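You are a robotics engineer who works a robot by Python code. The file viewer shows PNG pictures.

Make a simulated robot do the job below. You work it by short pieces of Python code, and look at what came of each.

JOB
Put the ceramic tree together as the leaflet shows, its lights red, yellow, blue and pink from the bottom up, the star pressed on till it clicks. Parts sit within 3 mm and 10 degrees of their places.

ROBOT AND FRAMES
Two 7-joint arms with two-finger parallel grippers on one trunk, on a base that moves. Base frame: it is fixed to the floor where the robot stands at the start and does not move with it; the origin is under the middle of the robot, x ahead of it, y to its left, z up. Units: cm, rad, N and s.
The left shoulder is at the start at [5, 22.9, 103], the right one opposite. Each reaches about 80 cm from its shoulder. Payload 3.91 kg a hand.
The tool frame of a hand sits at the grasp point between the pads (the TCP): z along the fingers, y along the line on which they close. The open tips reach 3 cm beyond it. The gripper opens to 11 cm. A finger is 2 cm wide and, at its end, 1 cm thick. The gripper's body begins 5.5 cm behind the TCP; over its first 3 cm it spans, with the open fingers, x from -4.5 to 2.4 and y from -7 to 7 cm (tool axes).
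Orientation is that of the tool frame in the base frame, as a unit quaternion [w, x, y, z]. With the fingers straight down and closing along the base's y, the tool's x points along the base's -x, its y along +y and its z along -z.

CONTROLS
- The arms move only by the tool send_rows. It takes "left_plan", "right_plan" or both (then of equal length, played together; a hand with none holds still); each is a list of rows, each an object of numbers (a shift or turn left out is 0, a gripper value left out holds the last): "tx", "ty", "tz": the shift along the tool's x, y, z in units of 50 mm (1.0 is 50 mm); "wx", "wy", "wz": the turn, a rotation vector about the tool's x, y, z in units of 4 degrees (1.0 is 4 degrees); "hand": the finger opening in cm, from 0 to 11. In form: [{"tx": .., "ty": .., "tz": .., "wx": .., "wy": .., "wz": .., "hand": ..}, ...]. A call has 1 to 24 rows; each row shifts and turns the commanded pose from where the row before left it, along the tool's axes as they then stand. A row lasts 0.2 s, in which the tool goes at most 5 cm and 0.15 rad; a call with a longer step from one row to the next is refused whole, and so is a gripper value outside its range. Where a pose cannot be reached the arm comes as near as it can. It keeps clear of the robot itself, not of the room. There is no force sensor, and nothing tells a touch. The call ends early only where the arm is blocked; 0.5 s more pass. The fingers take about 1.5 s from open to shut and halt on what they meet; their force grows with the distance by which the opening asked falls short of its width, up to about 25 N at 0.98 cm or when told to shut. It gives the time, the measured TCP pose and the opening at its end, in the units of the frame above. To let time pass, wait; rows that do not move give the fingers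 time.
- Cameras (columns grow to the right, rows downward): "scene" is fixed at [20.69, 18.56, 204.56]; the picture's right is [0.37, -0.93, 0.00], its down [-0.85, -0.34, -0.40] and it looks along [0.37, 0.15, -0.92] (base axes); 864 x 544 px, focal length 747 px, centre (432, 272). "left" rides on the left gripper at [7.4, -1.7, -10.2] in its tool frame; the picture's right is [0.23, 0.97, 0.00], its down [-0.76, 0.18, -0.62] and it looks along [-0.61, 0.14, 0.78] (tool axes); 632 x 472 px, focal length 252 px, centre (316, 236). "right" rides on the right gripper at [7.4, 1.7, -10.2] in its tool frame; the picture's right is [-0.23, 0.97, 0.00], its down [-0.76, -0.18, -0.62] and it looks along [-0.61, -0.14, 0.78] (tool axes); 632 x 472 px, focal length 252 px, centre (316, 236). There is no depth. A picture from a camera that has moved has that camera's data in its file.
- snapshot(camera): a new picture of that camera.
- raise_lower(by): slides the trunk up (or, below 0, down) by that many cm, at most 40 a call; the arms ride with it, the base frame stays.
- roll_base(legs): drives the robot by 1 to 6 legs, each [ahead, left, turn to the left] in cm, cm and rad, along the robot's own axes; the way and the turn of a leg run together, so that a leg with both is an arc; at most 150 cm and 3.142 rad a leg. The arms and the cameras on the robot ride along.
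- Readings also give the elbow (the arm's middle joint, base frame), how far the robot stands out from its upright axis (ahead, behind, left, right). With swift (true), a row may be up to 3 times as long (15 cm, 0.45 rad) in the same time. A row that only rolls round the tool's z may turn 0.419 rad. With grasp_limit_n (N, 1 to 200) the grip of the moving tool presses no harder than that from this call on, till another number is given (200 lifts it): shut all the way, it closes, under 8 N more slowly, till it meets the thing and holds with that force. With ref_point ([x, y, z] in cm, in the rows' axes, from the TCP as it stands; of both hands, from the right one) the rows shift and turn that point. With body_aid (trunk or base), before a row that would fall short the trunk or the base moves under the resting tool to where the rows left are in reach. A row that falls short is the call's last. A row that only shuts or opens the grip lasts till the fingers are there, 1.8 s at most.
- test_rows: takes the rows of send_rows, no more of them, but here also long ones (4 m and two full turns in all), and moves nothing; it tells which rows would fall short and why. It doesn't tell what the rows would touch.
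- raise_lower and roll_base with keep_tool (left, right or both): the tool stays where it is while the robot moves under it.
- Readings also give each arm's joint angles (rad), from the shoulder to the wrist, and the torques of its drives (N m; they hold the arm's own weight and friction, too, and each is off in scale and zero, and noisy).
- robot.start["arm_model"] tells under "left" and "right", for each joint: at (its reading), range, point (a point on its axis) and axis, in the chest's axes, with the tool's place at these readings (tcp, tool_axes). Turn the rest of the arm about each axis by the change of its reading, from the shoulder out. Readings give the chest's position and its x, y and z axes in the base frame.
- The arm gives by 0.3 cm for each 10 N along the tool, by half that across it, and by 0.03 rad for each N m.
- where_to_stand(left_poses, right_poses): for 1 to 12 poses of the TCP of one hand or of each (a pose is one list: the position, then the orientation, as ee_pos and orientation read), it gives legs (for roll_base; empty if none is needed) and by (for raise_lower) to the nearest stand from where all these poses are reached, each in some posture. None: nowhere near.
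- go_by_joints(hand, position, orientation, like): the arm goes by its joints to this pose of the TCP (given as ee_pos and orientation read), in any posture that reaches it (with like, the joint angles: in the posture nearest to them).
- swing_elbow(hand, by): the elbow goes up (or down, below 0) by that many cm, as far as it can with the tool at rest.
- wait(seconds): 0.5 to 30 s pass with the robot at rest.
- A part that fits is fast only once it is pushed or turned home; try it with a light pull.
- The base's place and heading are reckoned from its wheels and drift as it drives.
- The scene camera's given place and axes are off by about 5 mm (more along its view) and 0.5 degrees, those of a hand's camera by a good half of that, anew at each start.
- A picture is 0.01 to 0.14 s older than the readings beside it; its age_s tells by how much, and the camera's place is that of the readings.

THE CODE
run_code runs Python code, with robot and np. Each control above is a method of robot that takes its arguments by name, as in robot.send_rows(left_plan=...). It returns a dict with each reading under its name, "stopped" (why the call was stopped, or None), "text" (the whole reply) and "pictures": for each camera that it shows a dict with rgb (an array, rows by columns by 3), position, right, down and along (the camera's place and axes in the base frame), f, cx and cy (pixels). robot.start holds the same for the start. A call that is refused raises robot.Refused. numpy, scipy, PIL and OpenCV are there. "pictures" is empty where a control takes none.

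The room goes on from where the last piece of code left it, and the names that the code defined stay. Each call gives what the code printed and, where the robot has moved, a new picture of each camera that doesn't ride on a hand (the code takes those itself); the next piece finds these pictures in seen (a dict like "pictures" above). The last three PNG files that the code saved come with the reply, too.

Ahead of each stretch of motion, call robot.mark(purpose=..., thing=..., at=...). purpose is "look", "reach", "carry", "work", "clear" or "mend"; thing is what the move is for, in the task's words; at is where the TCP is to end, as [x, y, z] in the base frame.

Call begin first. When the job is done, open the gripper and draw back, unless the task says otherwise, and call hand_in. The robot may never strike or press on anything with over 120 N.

Request:
begin()

```text
The code runs in /workdir/runs/start0.
clock: 0.0
left_ee_pos: [33.97, 46.08, 105.8]
left_orientation: [0.0, 0.001, 1.0, 0.0]
left_width: 10.98
left_joint angles: [0.084, 1.981, 0.269, 1.709, 2.042, -1.838, 0.243]
left_joint torques: [5.82, 10.09, 4.73, -1.39, 0.01, -0.05, -0.02]
left_elbow: [5.86, 51.06, 116.11]
right_ee_pos: [28.52, 4.65, 107.44]
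right_orientation: [0.0, -0.001, 1.0, -0.001]
right_width: 10.99
right_joint angles: [1.866, 0.012, -1.063, 1.709, -1.171, 2.011, -1.279]
right_joint torques: [10.87, 1.19, 5.48, -1.82, 0.02, 0.08, -0.07]
right_elbow: [34.46, -21.43, 112.87]
trunk travel left (down, up): [-25.0, 25.3]
robot x, y, heading: [-0.11, -0.27, 0.003]
stands out: [40.7, 29.5, 57.7, 29.5]
chest position: [-0.05, 0.1, 103.02]
chest axes: [[1.0, 0.0, 0.0], [0.0, 1.0, 0.0], [0.0, 0.0, 1.0]]
at 0 s; pictures: scene
```

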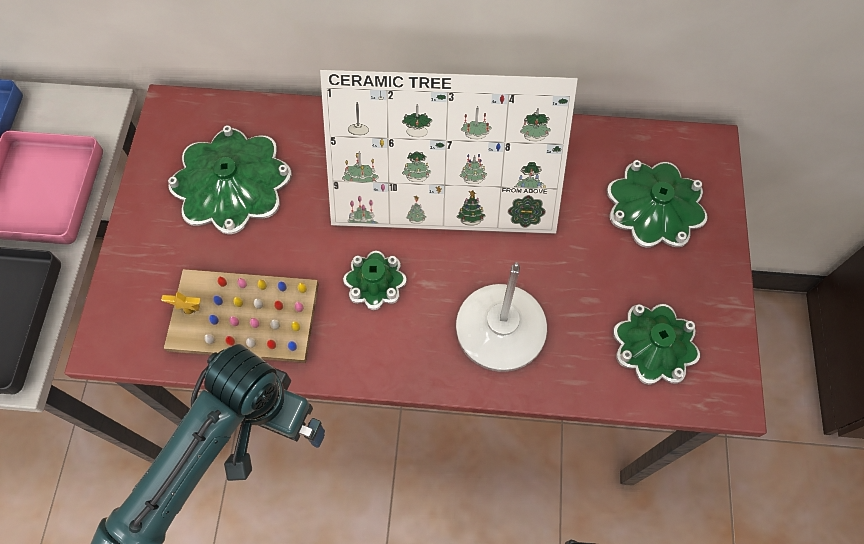

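```python
from PIL import Image
import cv2, os, json
print(os.getcwd())
print(robot.start.keys())
print(robot.start['arm_model'])
sc = robot.start['pictures']['scene']
print({k:v for k,v in sc.items() if k!='rgb'})
def crop(img, x0,y0,x1,y1, s, name):
    c = img[y0:y1, x0:x1]
    c = cv2.resize(c, None, fx=s, fy=s, interpolation=cv2.INTER_CUBIC)
    Image.fromarray(c).save(name)
crop(sc['rgb'], 310,60,590,240,5,'leaf.png')
L = robot.snapshot(camera='left')['pictures']['left']
R = robot.snapshot(camera='right')['pictures']['right']
Image.fromarray(L['rgb']).save('L.png'); Image.fromarray(R['rgb']).save('R.png')
print({k:v for k,v in L.items() if k!='rgb'})
print({k:v for k,v in R.items() if k!='rgb'})
```

```text
/workdir/runs/start0
dict_keys(['stopped', 'text', 'clock', 'left_ee_pos', 'left_orientation', 'left_width', 'left_joint angles', 'left_joint torques', 'left_elbow', 'right_ee_pos', 'right_orientation', 'right_width', 'right_joint angles', 'right_joint torques', 'right_elbow', 'trunk travel left (down, up)', 'robot x, y, heading', 'stands out', 'chest position', 'chest axes', 'pictures', 'arm_model'])
{'left': {'at': [0.08378, 1.98147, 0.26826, 1.70885, 2.04238, -1.83853, 0.24243], 'range': [[-1.15192, 2.96706], [-0.40143, 2.56563], [-2.56563, 2.56563], [0.03491, 2.51327], [-2.86234, 2.86234], [-2.00713, 2.00713], [-3.00197, 3.00197]], 'point': [[5.0, 16.46, 0.0], [5.0, 22.9, 0.0], [4.69, 31.43, 3.7], [5.85, 51.11, 12.98], [15.03, 50.68, 16.4], [34.12, 45.97, 21.8], [34.13, 45.97, 16.3]], 'axis': [[0.0, -1.0, 0.0], [0.9965, 0.0, 0.0837], [0.0334, -0.9169, -0.3978], [0.338, 0.3849, -0.8588], [-0.9362, 0.2309, -0.265], [-0.2394, -0.9709, -0.0004], [-0.0005, -0.0003, 1.0]], 'slides': [False, False, False, False, False, False, False], 'tcp': [34.13, 45.98, 2.8], 'tool_axes':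 [[-1.0, -0.0008, -0.0005], [-0.0008, 1.0, 0.0003], [0.0005, 0.0003, -1.0]]}, 'right': {'at': [1.86488, 0.01274, -1.06203, 1.70815, -1.17199, 2.00992, -1.2788], 'range': [[-1.15192, 2.96706], [-0.40143, 2.56563], [-2.56563, 2.56563], [0.03491, 2.51327], [-2.86234, 2.86234], [-2.00713, 2.00713], [-3.00197, 3.00197]], 'point': [[5.0, -16.46, 0.0], [5.0, -22.9, 0.0], [13.9, -23.02, 2.7], [34.4, -21.55, 9.93], [33.77, -13.01, 14.71], [28.45, 4.67, 23.38], [28.45, 4.67, 17.88]], 'axis': [[0.0, -1.0, 0.0], [0.2899, 0.0, -0.957], [0.957, -0.0127, 0.2899], [-0.2591, -0.487, 0.8341], [-0.2604, 0.8668, 0.4252], [-0.9577, -0.2878, 0.0001], [-0.0001, 0.0, -1.0]], 'slides': [False, False, False, False, False, False, False], 'tcp': [28.45, 4.67, 4.38], 'tool_axes': [[-1.0, 0.0001, 0.0001], [0.0001, 1.0, 0.0], [-0.0001, 0.0, -1.0]]}}
{'position': array([ 20.69,  18.56, 204.56]), 'right': array([ 0.3733, -0.9277,  0.    ]), 'down': array([-0.849 , -0.3417, -0.403 ]), 'along': array([ 0.3738,  0.1504, -0.9152]), 'f': 747.3, 'cx': 432.0, 'cy': 272.0, 'age_s': 0.106}
{'position': array([ 26.52,  44.25, 115.96]), 'right': array([-0.2289,  0.9735,  0.001 ]), 'down': array([0.7613, 0.1785, 0.6234]), 'along': array([ 0.6066,  0.1434, -0.7819]), 'f': 251.7, 'cx': 316.0, 'cy': 236.0, 'age_s': 0.109}
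{'position': array([ 21.17,   6.35, 117.54]), 'right': array([ 2.279e-01,  9.737e-01, -4.000e-04]), 'down': array([ 0.7618, -0.178 ,  0.6228]), 'along': array([ 0.6064, -0.1422, -0.7823]), 'f': 251.7, 'cx': 316.0, 'cy': 236.0, 'age_s': 0.112}
at 0 s; pictures: leaf.png, L.png, R.png
```

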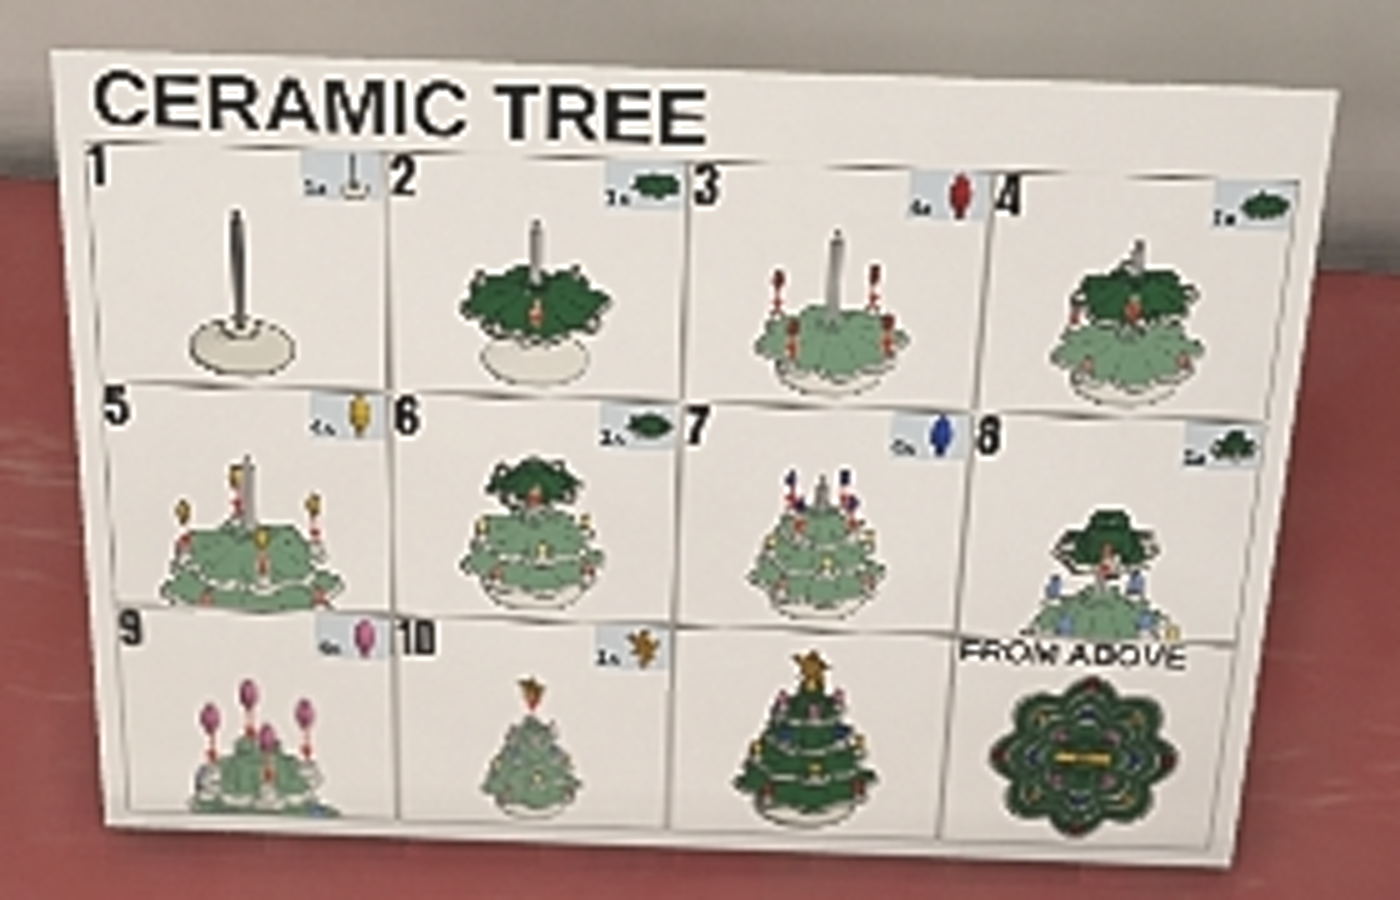

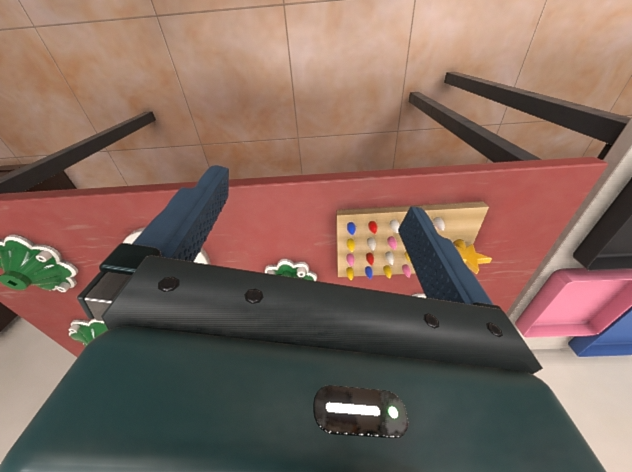

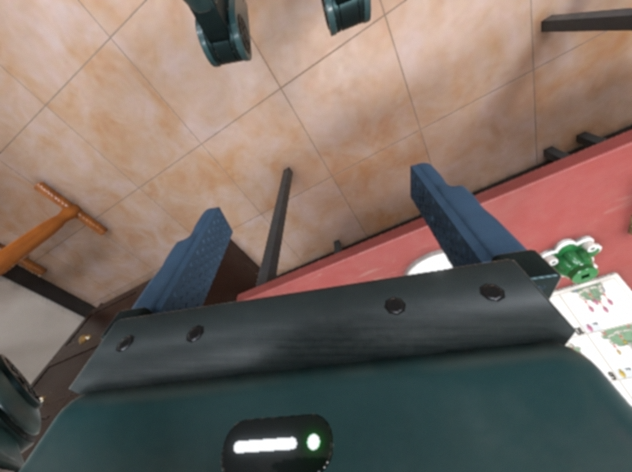

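```python
def crop(img, x0,y0,x1,y1, s, name, interp=cv2.INTER_CUBIC):
    c = img[y0:y1, x0:x1]
    c = cv2.resize(c, None, fx=s, fy=s, interpolation=interp)
    Image.fromarray(c).save(name)
ims=[robot.snapshot(camera='scene')['pictures']['scene']['rgb'].astype(float) for i in range(8)]
print([np.abs(ims[0]-i).mean() for i in ims])
S0=np.mean(ims,0).round().astype(np.uint8)
crop(S0,150,110,420,380,5,'a.png')
crop(S0,440,145,730,395,5,'b.png')
crop(S0,490,175,570,240,14,'c.png')
```

```text
[np.float64(0.0), np.float64(0.7986316777868555), np.float64(0.7993004493464052), np.float64(0.7996536288126361), np.float64(0.7984465777051561), np.float64(0.7994848402323893), np.float64(0.7981905580519245), np.float64(0.7998252541757443)]
at 0 s; pictures: a.png, b.png, c.png
```

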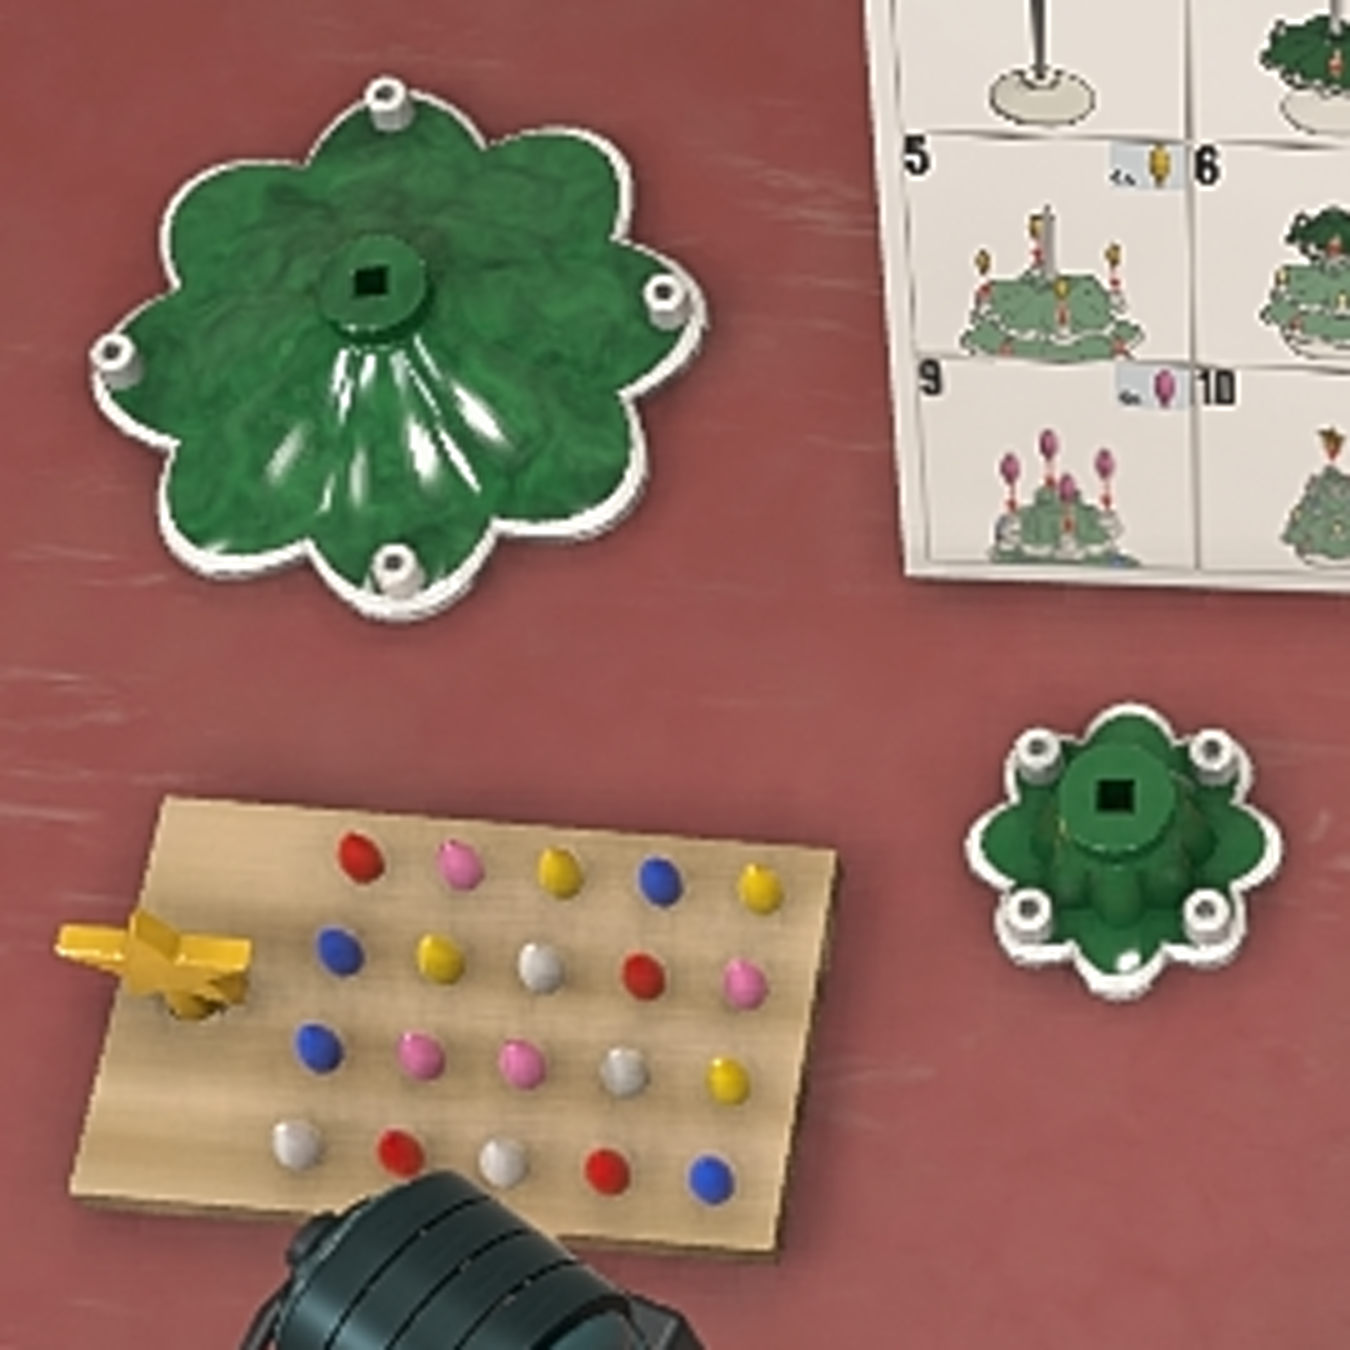

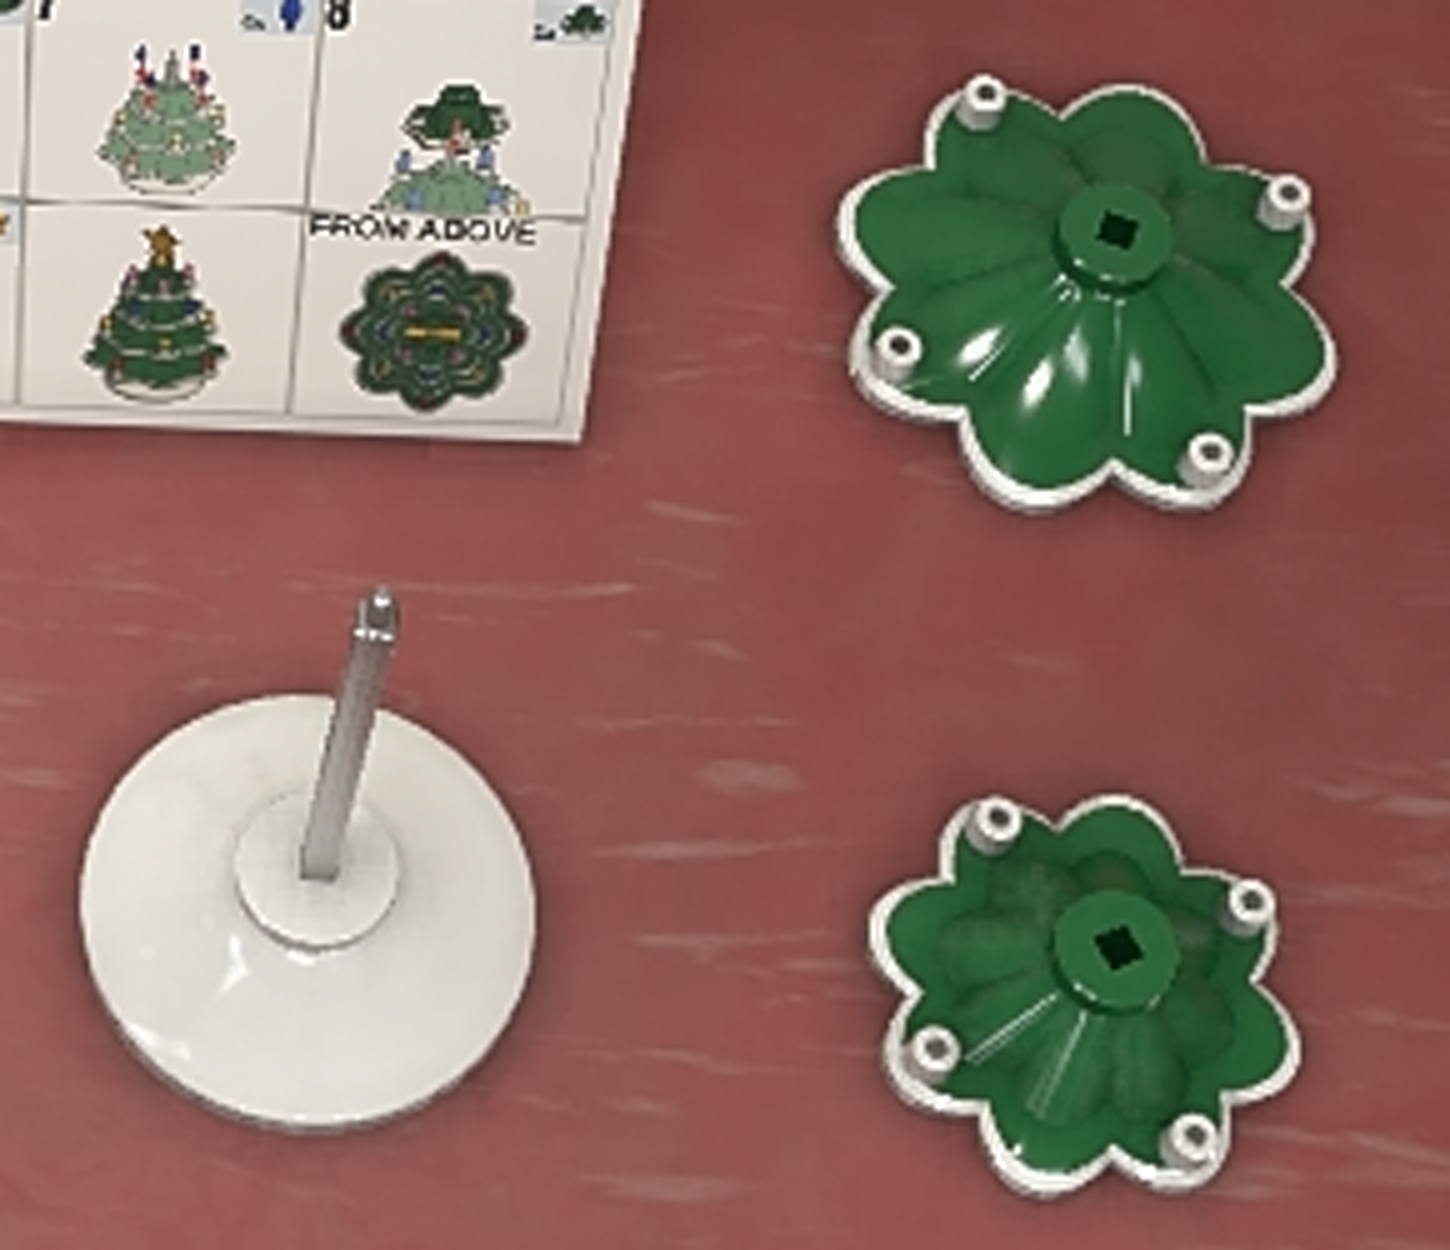

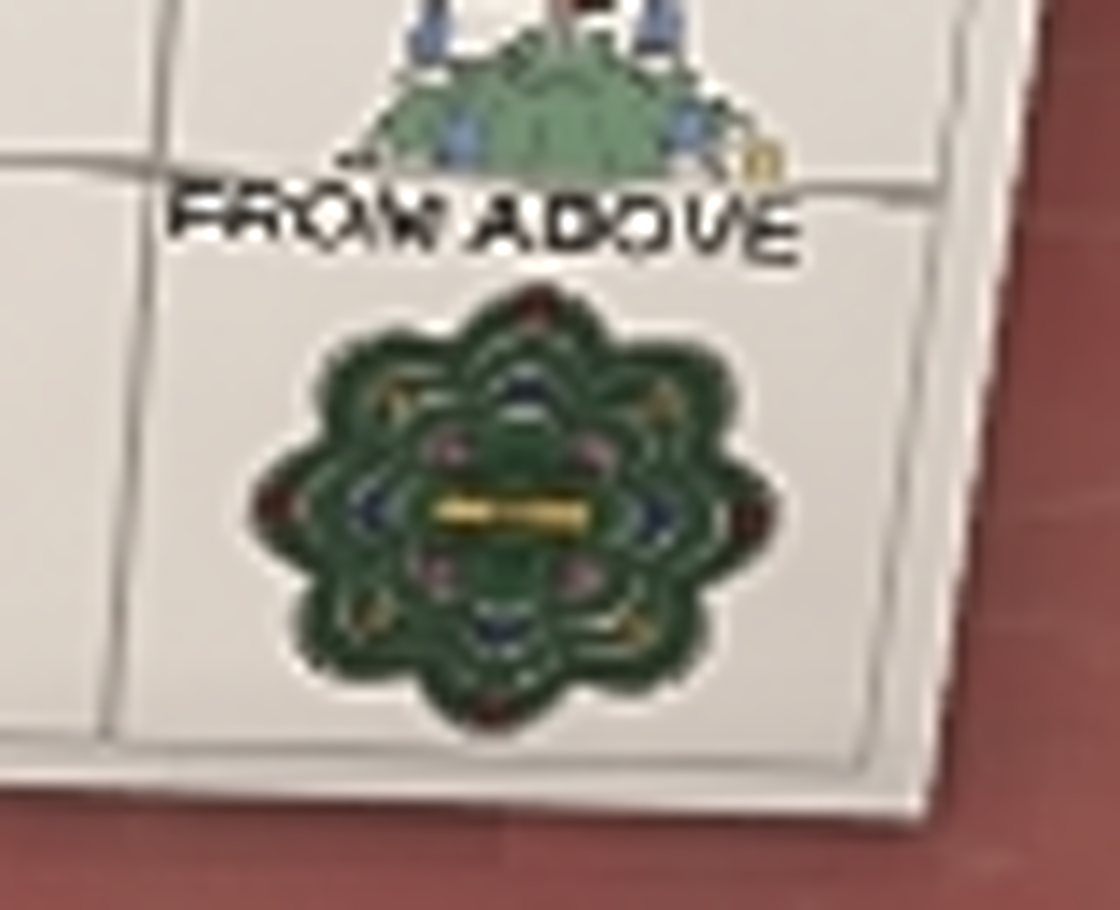

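```python
from scipy.spatial.transform import Rotation as Rot
from scipy.optimize import least_squares
np.set_printoptions(precision=3, suppress=True, linewidth=150)
def ray(c,u,v):
    d=np.array(c['along'])+np.array(c['right'])*(u-c['cx'])/c['f']+np.array(c['down'])*(v-c['cy'])/c['f']
    return np.array(c['position'],float), d/np.linalg.norm(d)
def proj(c,P):
    P=np.atleast_2d(P)-c['position']
    z=P@c['along']
    return np.stack([c['cx']+c['f']*(P@c['right'])/z, c['cy']+c['f']*(P@c['down'])/z],1)
def onz(c,u,v,z):
    o,d=ray(c,u,v); return o+d*(z-o[2])/d[2]
def tri(obs):
    A=np.zeros((3,3));b=np.zeros(3)
    rs=[ray(*o) for o in obs]
    for o,d in rs:
        M=np.eye(3)-np.outer(d,d);A+=M;b+=M@o
    p=np.linalg.solve(A,b)
    return p,[np.linalg.norm(np.cross(p-o,d)) for o,d in rs]
def avg(cam,n=6):
    ps=[robot.snapshot(camera=cam)['pictures'][cam] for i in range(n)]
    p=dict(ps[-1]); p['rgb']=np.mean([q['rgb'].astype(float) for q in ps],0).round().astype(np.uint8)
    return p
def gcrop(img,x0,y0,x1,y1,s,name,step=10,marks=None):
    x0,y0,x1,y1=[int(a) for a in (x0,y0,x1,y1)]
    H,W=img.shape[:2]
    x0=max(x0,0);y0=max(y0,0);x1=min(x1,W);y1=min(y1,H)
    c=cv2.resize(img[y0:y1,x0:x1],None,fx=s,fy=s,interpolation=cv2.INTER_CUBIC).copy()
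    for x in range((x0+step-1)//step*step,x1,step):
        X=int((x-x0+0.5)*s); cv2.line(c,(X,0),(X,8),(255,255,0),1); cv2.putText(c,str(x),(X-12,20),0,0.38,(255,255,0),1)
    for y in range((y0+step-1)//step*step,y1,step):
        Y=int((y-y0+0.5)*s); cv2.line(c,(0,Y),(8,Y),(255,255,0),1); cv2.putText(c,str(y),(10,Y+4),0,0.38,(255,255,0),1)
    if marks is not None:
        for m in marks:
            X=(m[0]-x0+0.5)*s-0.5;Y=(m[1]-y0+0.5)*s-0.5
            if abs(X)<1e4 and abs(Y)<1e4: cv2.circle(c,(int(round(X*16)),int(round(Y*16))),24,(0,255,255) if len(m)<3 else m[2],-1,cv2.LINE_AA,4)
    if name: Image.fromarray(c).save(name)
    return c
L0=avg('left');R0=avg('right');SC0=dict(sc);SC0['rgb']=S0
gcrop(L0['rgb'],250,180,510,310,5,'a.png')
gcrop(R0['rgb'],390,200,632,400,5,'b.png')
gcrop(L0['rgb'],0,200,220,370,5,'c.png')
```

```text
at 0 s; pictures: a.png, b.png, c.png
```

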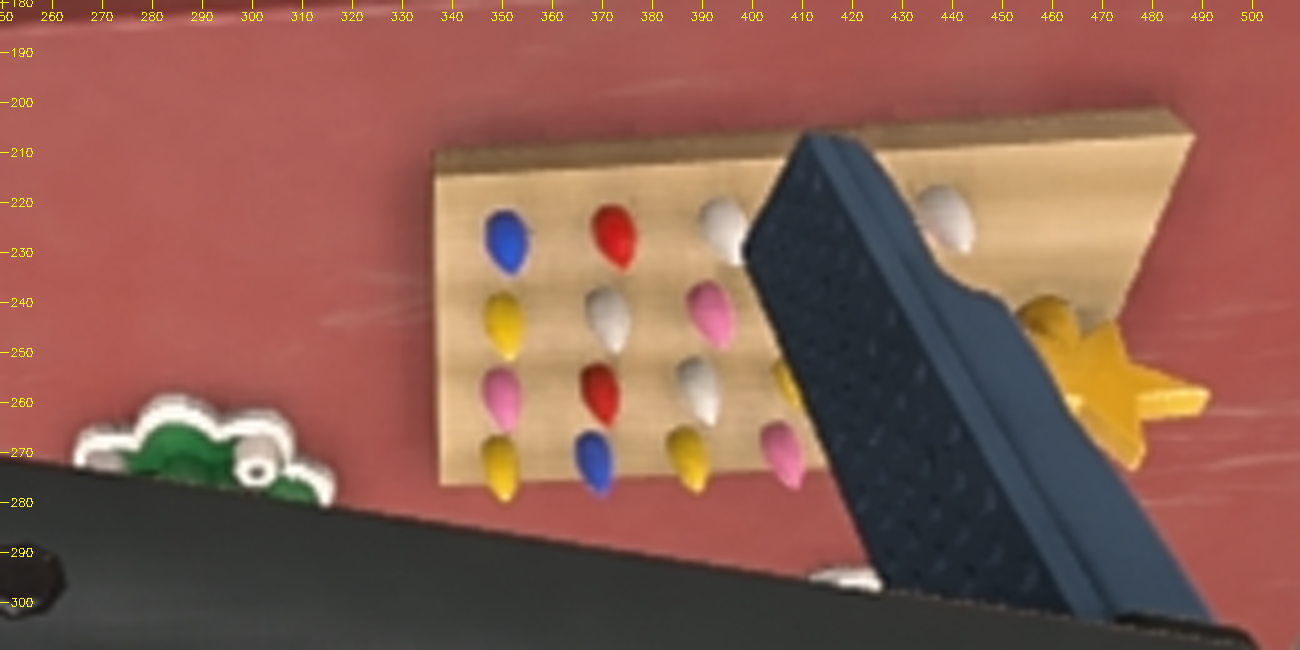

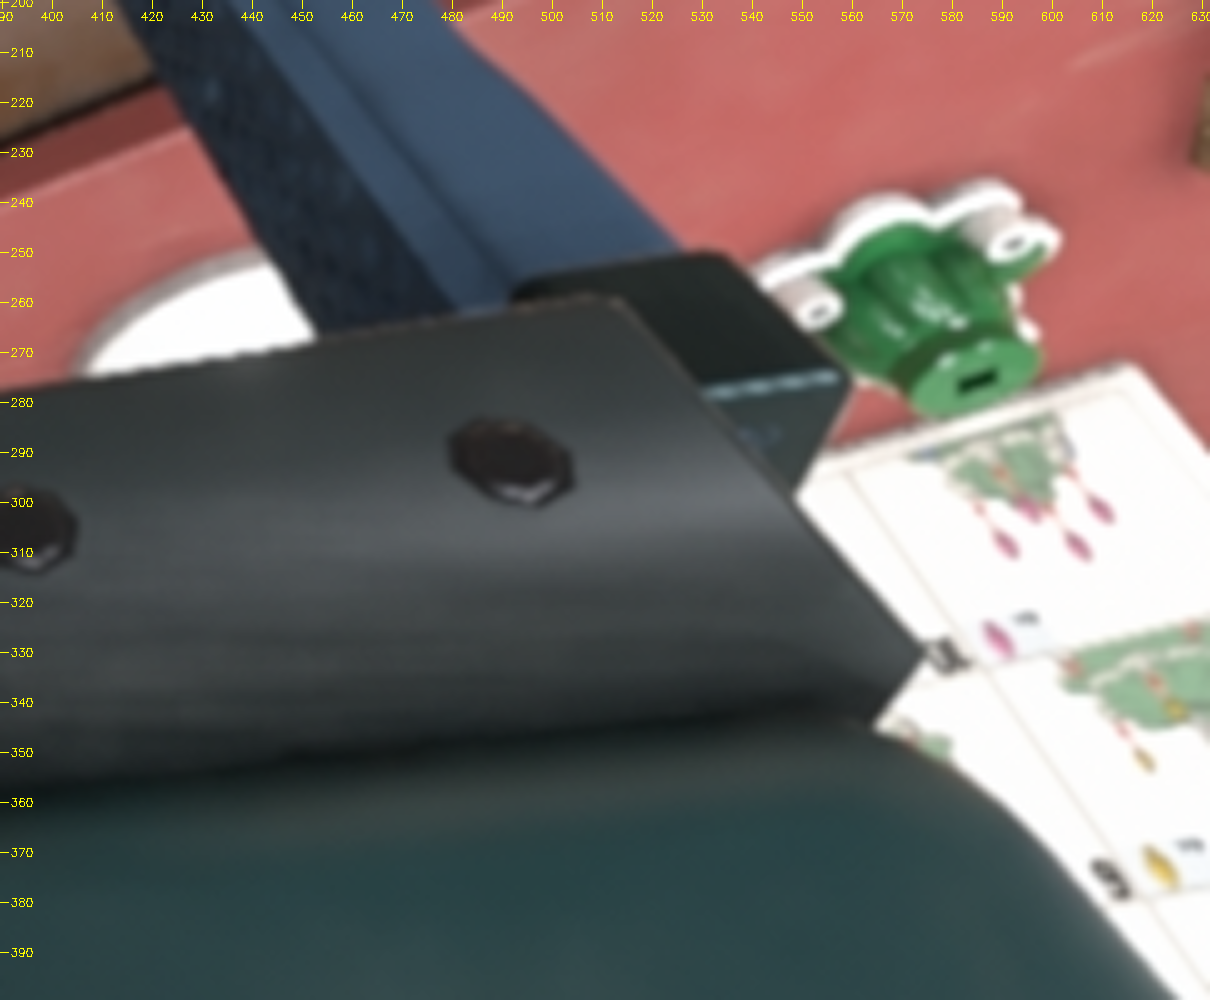

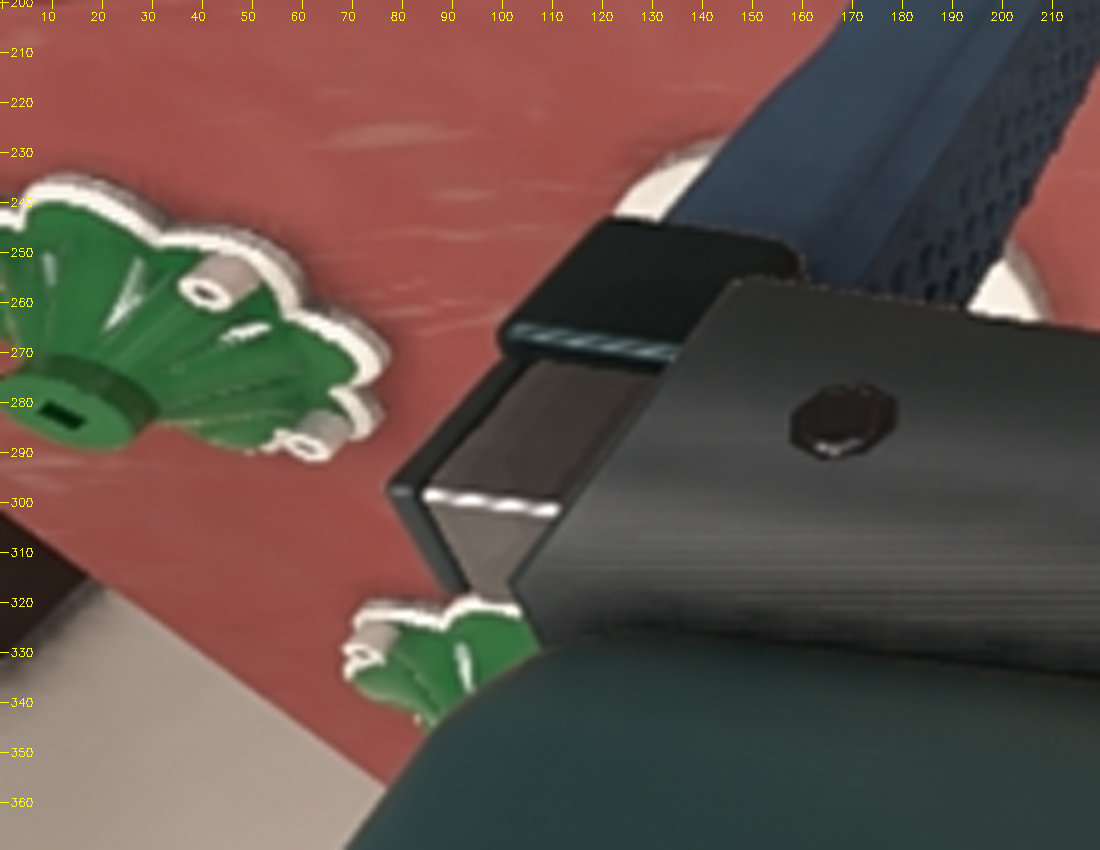

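```python
def fix(c):
    c=dict(c); c['cx']-=0.5; c['cy']-=0.5; return c
Sx,Lx,Rx=fix(SC0),fix(L0),fix(R0)
A=lambda X,Y:(150+(X+.5)/5-.5,110+(Y+.5)/5-.5)
B=lambda X,Y:(440+(X+.5)/5-.5,145+(Y+.5)/5-.5)
La=lambda X,Y:(250+(X+.5)/5-.5,180+(Y+.5)/5-.5)
Rb=lambda X,Y:(390+(X+.5)/5-.5,200+(Y+.5)/5-.5)
Lc=lambda X,Y:(0+(X+.5)/5-.5,200+(Y+.5)/5-.5)
for n,o in {
 'board nr':[(Sx,*A(776,1248)),(Lx,*La(434,176))],
 'board nl':[(Sx,*A(69,1192)),(Lx,*La(1196,134))],
 'board fr':[(Sx,*A(836,850)),(Lx,*La(440,486))],
 'blue':[(Sx,*A(711,1180)),(Lx,*La(507,240))],
 'yel far':[(Sx,*A(761,888)),(Lx,*La(500,466))],
 'white':[(Sx,*A(297,1144)),(Lx,*La(946,217))],
 'startop':[(Sx,*A(143,925)),(Lx,*La(1137,460))],
 't4hole':[(Sx,*A(1115,796)),(Rx,*Rb(978,380))],
 't4s nl':[(Sx,*A(1028,911)),(Rx,*Rb(1013,243)),(Lx,*La(257,472))],
 't4s nr':[(Sx,*A(1205,910)),(Rx,*Rb(819,313))],
 't3hole':[(Sx,*B(1119,947)),(Lx,*Lc(61,414))],
 't3s nl':[(Sx,*B(935,1048)),(Lx,*Lc(204,292))],
 't3s fl':[(Sx,*B(997,820)),(Lx,*Lc(304,446))],
 't2s nl':[(Sx,*B(900,346)),(Lx,*Lc(362,655))],
 'leaf bl':[(Sx,*A(905,575)),(Rx,*Rb(1133,360))],
}.items():
    print(n,*tri(o))
```

```text
board nr [47.368 52.49  82.844] [np.float64(0.08791347228722309), np.float64(0.08791347228722177)]
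board nl [40.495 75.678 82.334] [np.float64(0.3033648001510676), np.float64(0.30336480015107103)]
board fr [61.448 56.914 82.596] [np.float64(0.011315124231081525), np.float64(0.01131512423110736)]
blue [48.42  55.165 84.073] [np.float64(0.030006026233887966), np.float64(0.030006026233879705)]
yel far [58.815 58.4   83.619] [np.float64(0.005151237672832082), np.float64(0.0051512376728333475)]
white [44.536 68.709 83.699] [np.float64(0.2084823783438647), np.float64(0.20848237834384334)]
startop [48.238 74.823 89.426] [np.float64(0.1640765172273495), np.float64(0.1640765172273324)]
t4hole [66.303 47.513 85.523] [np.float64(0.47597756067506763), np.float64(0.47597756067505514)]
t4s nl [62.42  49.57  82.445] [np.float64(0.4977632156240032), np.float64(0.6160114579824232), np.float64(0.2717979421406013)]
t4s nr [64.501 43.447 82.82 ] [np.float64(0.499566178327507), np.float64(0.49956617832749745)]
t3hole [73.718 -2.169 85.002] [np.float64(0.3323248610757076), np.float64(0.3323248610757182)]
t3s nl [69.037  2.229 82.264] [np.float64(0.3190912425614839), np.float64(0.3190912425614888)]
t3s fl [77.826  2.535 82.345] [np.float64(0.3090852312404249), np.float64(0.3090852312403952)]
t2s nl [87.589  8.497 88.438] [np.float64(3.8147521377185454), np.float64(3.814752137718552)]
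leaf bl [73.512 59.693 80.543] [np.float64(0.42350566536538514), np.float64(0.42350566536537265)]
at 0 s; pictures: none, as the robot has not moved
```

```python
zt=80.5
for n,uv in {'tnl':(66,374),'tnr':(765,432),'tfl':(149,85),'tfr':(737,124),'leafbl':(331,225),'leafbr':(556,233)}.items(): print(n,onz(Sx,*uv,zt))
print('base ctr',onz(Sx,*B(308,910),81.3), onz(Sx,*B(80,900),81.3), onz(Sx,*B(536,915),81.3))
print('boss',[onz(Sx,*B(318,868),z) for z in (83,84,85)])
for z in (98,100,102,104,106): print('tip',z,onz(Sx,*B(382,595),z))
T={'t1':(A,(371,281),[(386,95),(663,291),(394,563),(111,353)]),
   't2':(B,(1116,231),[(986,92),(1290,192),(1211,451),(900,346)]),
   't3':(B,(1119,947),[(997,820),(1251,902),(1194,1136),(935,1048)]),
   't4':(A,(1115,796),[(1037,748),(1211,749),(1205,910),(1028,911)])}
for n,(F,h,s) in T.items():
    P=np.array([onz(Sx,*F(*p),82.6) for p in s]); c=P.mean(0)
    print(n,c,np.linalg.norm(P-c,axis=1),np.degrees(np.arctan2(*(P-c)[:,1::-1].T)))
    o,d=ray(Sx,*F(*h)); t=((c-o)[:2]@d[:2])/(d[:2]@d[:2]); print('   hole',o+t*d)
print(robot.start['text'])
```

```text
tnl [30.248 89.798 80.5  ]
tnr [ 65.032 -23.175  80.5  ]
tfl [ 88.393 107.859  80.5  ]
tfr [123.717  -5.402  80.5  ]
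leafbl [73.154 59.874 80.5  ]
leafbr [87.229 20.425 80.5  ]
base ctr [65.827 23.606 81.3  ] [63.2   31.124 81.3  ] [68.622 16.163 81.3  ]
boss [array([66.781, 23.736, 83.   ]), array([66.402, 23.693, 84.   ]), array([66.023, 23.65 , 85.   ])]
tip 98 [70.404 24.305 98.   ]
tip 100 [ 69.471  24.197 100.   ]
tip 102 [ 68.538  24.09  102.   ]
tip 104 [ 67.605  23.982 104.   ]
tip 106 [ 66.672  23.874 106.   ]
t1 [74.784 81.95  82.6  ] [10.324 10.349 10.345 10.417] [  28.843  -60.496 -150.78   119.386]
   hole [74.825 81.914 85.475]
t2 [100.174   4.862  82.6  ] [8.322 8.347 8.283 8.334] [  45.051  -45.08  -135.037  135.192]
   hole [100.18    4.901  85.305]
t3 [73.198 -2.247 82.6  ] [6.281 6.329 6.297 6.297] [  47.298  -43.393 -133.     136.463]
   hole [73.191 -2.265 85.559]
t4 [65.967 47.871 82.6  ] [4.421 4.443 4.389 4.465] [  66.271  -23.435 -113.443  156.985]
   hole [65.977 47.855 85.459]
clock: 0.0
left_ee_pos: [33.97, 46.08, 105.8]
left_orientation: [0.0, 0.001, 1.0, 0.0]
left_width: 10.98
left_joint angles: [0.084, 1.981, 0.269, 1.709, 2.042, -1.838, 0.243]
left_joint torques: [5.82, 10.09, 4.73, -1.39, 0.01, -0.05, -0.02]
left_elbow: [5.86, 51.06, 116.11]
right_ee_pos: [28.52, 4.65, 107.44]
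right_orientation: [0.0, -0.001, 1.0, -0.001]
right_width: 10.99
right_joint angles: [1.866, 0.012, -1.063, 1.709, -1.171, 2.011, -1.279]
right_joint torques: [10.87, 1.19, 5.48, -1.82, 0.02, 0.08, -0.07]
right_elbow: [34.46, -21.43, 112.87]
trunk travel left (down, up): [-25.0, 25.3]
robot x, y, heading: [-0.11, -0.27, 0.003]
stands out: [40.7, 29.5, 57.7, 29.5]
chest position: [-0.05, 0.1, 103.02]
chest axes: [[1.0, 0.0, 0.0], [0.0, 1.0, 0.0], [0.0, 0.0, 1.0]]
at 0 s; pictures: none, as the robot has not moved
```

```python
AM=robot.start['arm_model']
def rotm(a,t):
    a=np.asarray(a,float);a=a/np.linalg.norm(a);K=np.array([[0,-a[2],a[1]],[a[2],0,-a[0]],[-a[1],a[0],0]])
    return np.eye(3)+np.sin(t)*K+(1-np.cos(t))*K@K
def fk(h,q,full=False):
    m=AM[h];R=np.eye(3);p=np.zeros(3);pts=[];axs=[]
    for i in range(7):
        a=np.array(m['axis'][i]);c=np.array(m['point'][i])
        pts.append(R@c+p);axs.append(R@a)
        Ri=rotm(a,q[i]-m['at'][i]); p=p+R@(c-Ri@c); R=R@Ri
    P=R@np.array(m['tcp'])+p; Rt=R@np.array(m['tool_axes']).T
    return (P,Rt,np.array(pts),np.array(axs)) if full else (P,Rt)
def ik(h,P,Rt,q0,it=60,center=0.03):
    q=np.array(q0,float);rg=np.array(AM[h]['range']);mid=rg.mean(1);half=(rg[:,1]-rg[:,0])/2
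    for k in range(it):
        p,R,pts,axs=fk(h,q,True)
        e=np.r_[(P-p)/30,Rot.from_matrix(Rt@R.T).as_rotvec()]
        J=np.vstack([np.cross(axs,p-pts).T/30,axs.T])
        Ji=J.T@np.linalg.inv(J@J.T+1e-3*np.eye(6))
        g=-((q-mid)/half)**5*center*10*(k<it-10)
        dq=Ji@e+(np.eye(7)-np.linalg.pinv(J)@J)@g
        n=np.abs(dq).max()
        if n>0.3:dq*=0.3/n
        q=np.clip(q+dq,rg[:,0],rg[:,1])
    p,R=fk(h,q)
    return q,np.linalg.norm(P-p)+30*Rot.from_matrix(Rt@R.T).magnitude(),np.minimum(q-rg[:,0],rg[:,1]-q).min()
def Rtool(az,el,camtop=True):
    # fingers point to azimuth az (deg), el deg below horizontal
    a,e=np.radians(az),np.radians(el)
    z=np.array([np.cos(a)*np.cos(e),np.sin(a)*np.cos(e),-np.sin(e)])
    x=np.array([np.cos(a)*np.sin(e),np.sin(a)*np.sin(e),np.cos(e)])*(1 if camtop else -1)
    return np.stack([x,np.cross(z,x),z],1)
from scipy.spatial.transform import Slerp
def follow(h,q,way,chest,hd=0,n=8,verbose=True):
    Rb=rotm([0,0,1],hd);worst=9
    for name,P,Rt in way:
        P=Rb.T@(np.array(P,float)-chest);Rt=Rb.T@Rt
        p0,R0_=fk(h,q);rv=Rot.from_matrix(Rt@R0_.T).as_rotvec();mm=9;ee=0
        for s in np.linspace(0,1,n+1)[1:]:
            q,e,m=ik(h,p0+(P-p0)*s,Rot.from_rotvec(rv*s).as_matrix()@R0_,q,it=20);mm=min(mm,m);ee=max(ee,e)
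        if verbose:print(f'{name:10s} err {ee:.2f} margin {mm:.2f}',q.round(2),'elbow',(Rb@fk(h,q,True)[2][3]+chest).round(0))
    return q
# in table frame (u,v)
for ch in ([25,4,103],[25,4,113]):
  ch=np.array(ch,float);print(ch)
  for top in (True,False):
    print('left camtop',top)
    w=[('mid',[70,48,104],Rtool(-80 if top else 0,90,False))] if top else []
    follow('left',AM['left']['at'],w+[('t1',[94.5,56.2,86],Rtool(5,35,top)),('t1up',[85,50,112],Rtool(0,35,top)),('pole',[69,3.2,114],Rtool(-7,35,top)),('down',[69,3.2,91],Rtool(-7,35,top))],ch)
    if top:
        print(' other way')
        follow('left',AM['left']['at'],[('mid',[70,48,104],Rtool(90,90,False)),('t1',[94.5,56.2,86],Rtool(5,35,top)),('t1up',[85,50,112],Rtool(0,35,top)),('pole',[69,3.2,114],Rtool(-7,35,top)),('down',[69,3.2,91],Rtool(-7,35,top))],ch)
    print('right camtop',top)
    for mid in ([-90,90] if top else [0]):
      follow('right',AM['right']['at'],[('mid',[65,-15,104],Rtool(mid,90,False)),('t2',[96,-24.8,86],Rtool(0,35,top)),('t2up',[85,-20,112],Rtool(5,35,top)),('pole',[69,3.2,114],Rtool(17,35,top)),('down',[69,3.2,96],Rtool(17,35,top))],ch)
```

```text
[ 25.   4. 103.]
left camtop True
mid        err 0.00 margin 0.29 [-0.48  2.2   0.56  1.39  2.12 -1.66 -1.23] elbow [ 40.  51. 119.]
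t1         err 20.74 margin 0.00 [-1.15  2.2   0.89  0.98  2.01 -0.28 -3.  ] elbow [ 48.  51. 110.]
t1up       err 0.00 margin 0.07 [-0.63  2.07  0.85  1.37  1.74 -0.86 -2.91] elbow [ 41.  53. 115.]
pole       err 16.32 margin 0.00 [-0.71  2.57  1.46  1.94  1.43 -1.37 -1.6 ] elbow [ 48.  42. 123.]
down       err 22.72 margin 0.00 [-1.15  2.57  1.25  2.24  0.76 -1.51 -1.14] elbow [ 55.  42. 113.]
 other way
mid        err 0.00 margin 0.30 [-0.46  2.22  0.53  1.39  2.14 -1.65  1.73] elbow [ 40.  51. 120.]
t1         err 9.51 margin 0.00 [-1.15  2.33  0.55  0.92  2.65 -0.19  2.73] elbow [ 51.  49. 110.]
t1up       err 0.11 margin 0.00 [-0.33  2.44  0.09  1.37  2.56 -0.5   3.  ] elbow [ 40.  47. 125.]
pole       err 44.97 margin 0.00 [0.36 2.57 0.37 2.3  2.86 0.22 3.  ] elbow [ 22.  43. 128.]
down       err 77.13 margin 0.00 [-1.15  2.57  1.65  2.51  2.86  2.01  1.53] elbow [ 55.  42. 114.]
right camtop True
mid        err 0.00 margin 0.28 [ 2.25  0.78 -1.77  1.82 -1.04  1.73 -0.54] elbow [ 48. -39. 117.]
t2         err 0.00 margin 0.39 [ 1.42  0.75 -1.52  1.29 -2.35  0.73  0.88] elbow [ 54. -39.  99.]
t2up       err 0.00 margin 0.55 [ 1.95  0.86 -1.46  1.65 -1.92  1.23  0.76] elbow [ 50. -41. 111.]
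pole       err 0.00 margin 0.54 [ 2.23  0.47 -1.49  1.97 -1.8   1.38  1.31] elbow [ 52. -31. 121.]
down       err 0.00 margin 0.27 [ 1.92  0.45 -1.74  2.24 -2.32  1.35  1.67] elbow [ 57. -31. 112.]
mid        err 18.08 margin 0.00 [ 1.68  0.71 -1.04  1.8  -1.28  2.01 -3.  ] elbow [ 54. -38. 107.]
t2         err 79.61 margin 0.00 [ 1.96  0.48 -2.32  1.2  -1.56  0.61 -3.  ] elbow [ 57. -32. 112.]
t2up       err 73.13 margin 0.00 [ 2.57  0.71 -2.35  1.66 -1.55  0.74 -3.  ] elbow [ 44. -38. 123.]
pole       err 57.84 margin 0.00 [ 2.64  0.42 -1.93  1.97 -1.57  1.   -3.  ] elbow [ 45. -30. 128.]
down       err 18.54 margin 0.00 [ 2.97 -0.39 -2.57  2.25 -2.86  0.36 -3.  ] elbow [ 37.  -6. 131.]
left camtop False
t1         err 12.05 margin 0.00 [-1.15  2.29  0.65  0.93  2.37 -0.21 -0.21] elbow [ 50.  49. 110.]
t1up       err 0.00 margin 0.09 [-0.55  2.11  0.72  1.37  1.82 -0.81  0.22] elbow [ 40.  53. 117.]
pole       err 16.35 margin 0.00 [-0.71  2.57  1.46  1.94  1.43 -1.37  1.54] elbow [ 48.  42. 123.]
down       err 22.73 margin 0.00 [-1.15  2.57  1.25  2.24  0.76 -1.51  2.  ] elbow [ 55.  42. 113.]
right camtop False
mid        err 0.00 margin 0.25 [ 2.2   0.79 -1.72  1.82 -1.06  1.76 -2.09] elbow [ 49. -40. 117.]
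t2         err 0.00 margin 0.34 [ 1.56  0.74 -1.75  1.29 -2.3   0.65 -2.15] elbow [ 54. -38. 102.]
t2up       err 0.00 margin 0.60 [ 2.04  0.86 -1.58  1.65 -1.88  1.17 -2.36] elbow [ 49. -41. 113.]
pole       err 0.00 margin 0.54 [ 2.25  0.47 -1.51  1.97 -1.79  1.37 -1.82] elbow [ 52. -31. 121.]
down       err 0.00 margin 0.27 [ 1.97  0.45 -1.79  2.24 -2.3   1.31 -1.44] elbow [ 57. -30. 114.]
[ 25.   4. 113.]
left camtop True
mid        err 0.00 margin 0.32 [-0.57  2.11  0.48  1.55  2.03 -1.43 -1.17] elbow [ 41.  53. 126.]
t1         err 26.10 margin 0.00 [-1.15  2.19  0.68  1.07  1.73 -0.01 -2.77] elbow [ 48.  51. 119.]
t1up       err 0.00 margin 0.12 [-0.6   2.03  0.56  1.53  1.65 -0.57 -2.76] elbow [ 40.  54. 124.]
pole       err 16.95 margin 0.00 [-0.94  2.57  1.42  2.13  1.15 -1.43 -1.38] elbow [ 52.  42. 129.]
down       err 33.94 margin 0.00 [-1.15  2.57  1.    2.26  0.5  -1.52 -0.88] elbow [ 55.  42. 123.]
 other way
mid        err 0.00 margin 0.32 [-0.55  2.13  0.45  1.55  2.05 -1.42  1.79] elbow [ 41.  53. 127.]
t1         err 27.93 margin 0.00 [-1.15  2.22  0.68  1.03  2.61 -0.01  2.65] elbow [ 49.  51. 120.]
t1up       err 0.00 margin 0.06 [-0.42  2.42 -0.02  1.53  2.61 -0.21  2.94] elbow [ 41.  47. 133.]
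pole       err 59.47 margin 0.00 [0.34 2.57 0.5  2.51 2.86 0.6  3.  ] elbow [ 23.  43. 139.]
down       err 67.22 margin 0.00 [-1.15  2.57  1.2   2.51  2.86  2.01  1.99] elbow [ 55.  42. 123.]
right camtop True
mid        err 0.00 margin 0.35 [ 2.01  0.85 -1.76  1.99 -1.25  1.59 -0.46] elbow [ 50. -41. 122.]
t2         err 0.00 margin 0.30 [ 1.18  0.67 -1.41  1.16 -2.56  0.6   0.94] elbow [ 54. -37. 103.]
t2up       err 0.00 margin 0.33 [ 1.72  0.94 -1.44  1.81 -2.14  1.12  0.89] elbow [ 50. -43. 116.]
pole       err 0.00 margin 0.35 [ 2.06  0.48 -1.6   2.17 -2.06  1.36  1.52] elbow [ 55. -31. 126.]
down       err 0.00 margin 0.20 [ 1.66  0.42 -1.88  2.23 -2.66  1.37  1.76] elbow [ 59. -30. 115.]
mid        err 15.88 margin 0.00 [ 1.54  0.82 -1.19  1.99 -1.44  1.9  -3.  ] elbow [ 52. -40. 113.]
t2         err 64.20 margin 0.00 [ 1.99  0.28 -2.57  1.27 -2.86  0.06 -3.  ] elbow [ 58. -26. 124.]
t2up       err 50.20 margin 0.00 [ 2.97  0.18 -2.57  2.01 -2.86 -0.19 -3.  ] elbow [ 37. -24. 143.]
pole       err 18.88 margin 0.00 [ 2.97 -0.29 -2.57  2.2  -2.86  0.06 -3.  ] elbow [ 37.  -9. 142.]
down       err 9.26 margin 0.00 [ 2.64 -0.4  -2.57  2.23 -2.82  0.7  -3.  ] elbow [ 45.  -6. 137.]
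left camtop False
t1         err 24.72 margin 0.00 [-1.15  2.2   0.65  1.08  1.97 -0.    0.15] elbow [ 48.  51. 119.]
t1up       err 0.00 margin 0.14 [-0.56  2.06  0.49  1.53  1.69 -0.54  0.37] elbow [ 40.  54. 125.]
pole       err 16.95 margin 0.00 [-0.95  2.57  1.43  2.13  1.14 -1.43  1.76] elbow [ 52.  42. 129.]
down       err 33.95 margin 0.00 [-1.15  2.57  1.01  2.26  0.5  -1.53  2.26] elbow [ 55.  42. 123.]
right camtop False
mid        err 0.00 margin 0.34 [ 1.98  0.86 -1.72  1.99 -1.27  1.61 -2.03] elbow [ 50. -41. 121.]
t2         err 0.00 margin 0.32 [ 1.33  0.68 -1.69  1.16 -2.54  0.53 -2.01] elbow [ 55. -37. 107.]
t2up       err 0.00 margin 0.35 [ 1.86  0.95 -1.62  1.81 -2.1   1.05 -2.2 ] elbow [ 49. -43. 118.]
pole       err 0.00 margin 0.35 [ 2.1   0.48 -1.64  2.17 -2.05  1.32 -1.6 ] elbow [ 55. -31. 127.]
down       err 0.00 margin 0.22 [ 1.74  0.4  -1.95  2.23 -2.64  1.34 -1.31] elbow [ 59. -29. 117.]
at 0 s; pictures: none, as the robot has not moved
```

```python
def q2R(q): return Rot.from_quat([q[1],q[2],q[3],q[0]]).as_matrix()
def R2q(R):
    x=Rot.from_matrix(R).as_quat(); return [float(x[3]),float(x[0]),float(x[1]),float(x[2])]
st=robot.snapshot(camera='left')
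print({k:(v if k!='pictures' else None) for k,v in st.items()})
NOM={}
for h,c in (('left',L0),('right',R0)):
    Rt=q2R(robot.start[h+'_orientation']);p=np.array(robot.start[h+'_ee_pos'])
    Rc=Rt.T@np.stack([c['right'],c['down'],c['along']],1); U,_,Vt=np.linalg.svd(Rc);Rc=U@Vt
    NOM[h]=(Rc,Rt.T@(c['position']-p));print(h,NOM[h])
def toolcam(Rc,pc): return dict(position=pc,right=Rc[:,0],down=Rc[:,1],along=Rc[:,2],f=251.7,cx=315.5,cy=235.5)
pts=np.array([[x,y,z] for y in (-5.5,5.5) for x in (-1,1) for z in (3,2,0,-2)])
for h,c,n in (('left',L0,'a.png'),('right',R0,'b.png')):
    uv=proj(toolcam(*NOM[h]),pts)
    a=gcrop(c['rgb'],150,150,260,270,7,None,marks=uv);b=gcrop(c['rgb'],385,150,495,270,7,None,marks=uv)
    Image.fromarray(np.clip((np.hstack([a,b])/255.)**0.6*255,0,255).astype(np.uint8)).save(n)
    print(uv[::4])
```

```text
{'stopped': None, 'text': 'taken', 'taken': '', 'pictures': None}
left (array([[ 0.231, -0.761, -0.606],
       [ 0.973,  0.18 ,  0.145],
       [-0.001, -0.623,  0.782]]), array([  7.446,  -1.845, -10.16 ]))
right (array([[-0.23 , -0.761, -0.606],
       [ 0.973, -0.181, -0.142],
       [-0.002, -0.622,  0.783]]), array([  7.347,   1.694, -10.103]))
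[[222.166 194.335]
 [222.388 162.662]
 [394.704 228.555]
 [408.613 202.903]]
[[236.851 227.789]
 [222.896 201.823]
 [410.929 193.093]
 [410.929 161.038]]
at 0 s; pictures: a.png, b.png
```

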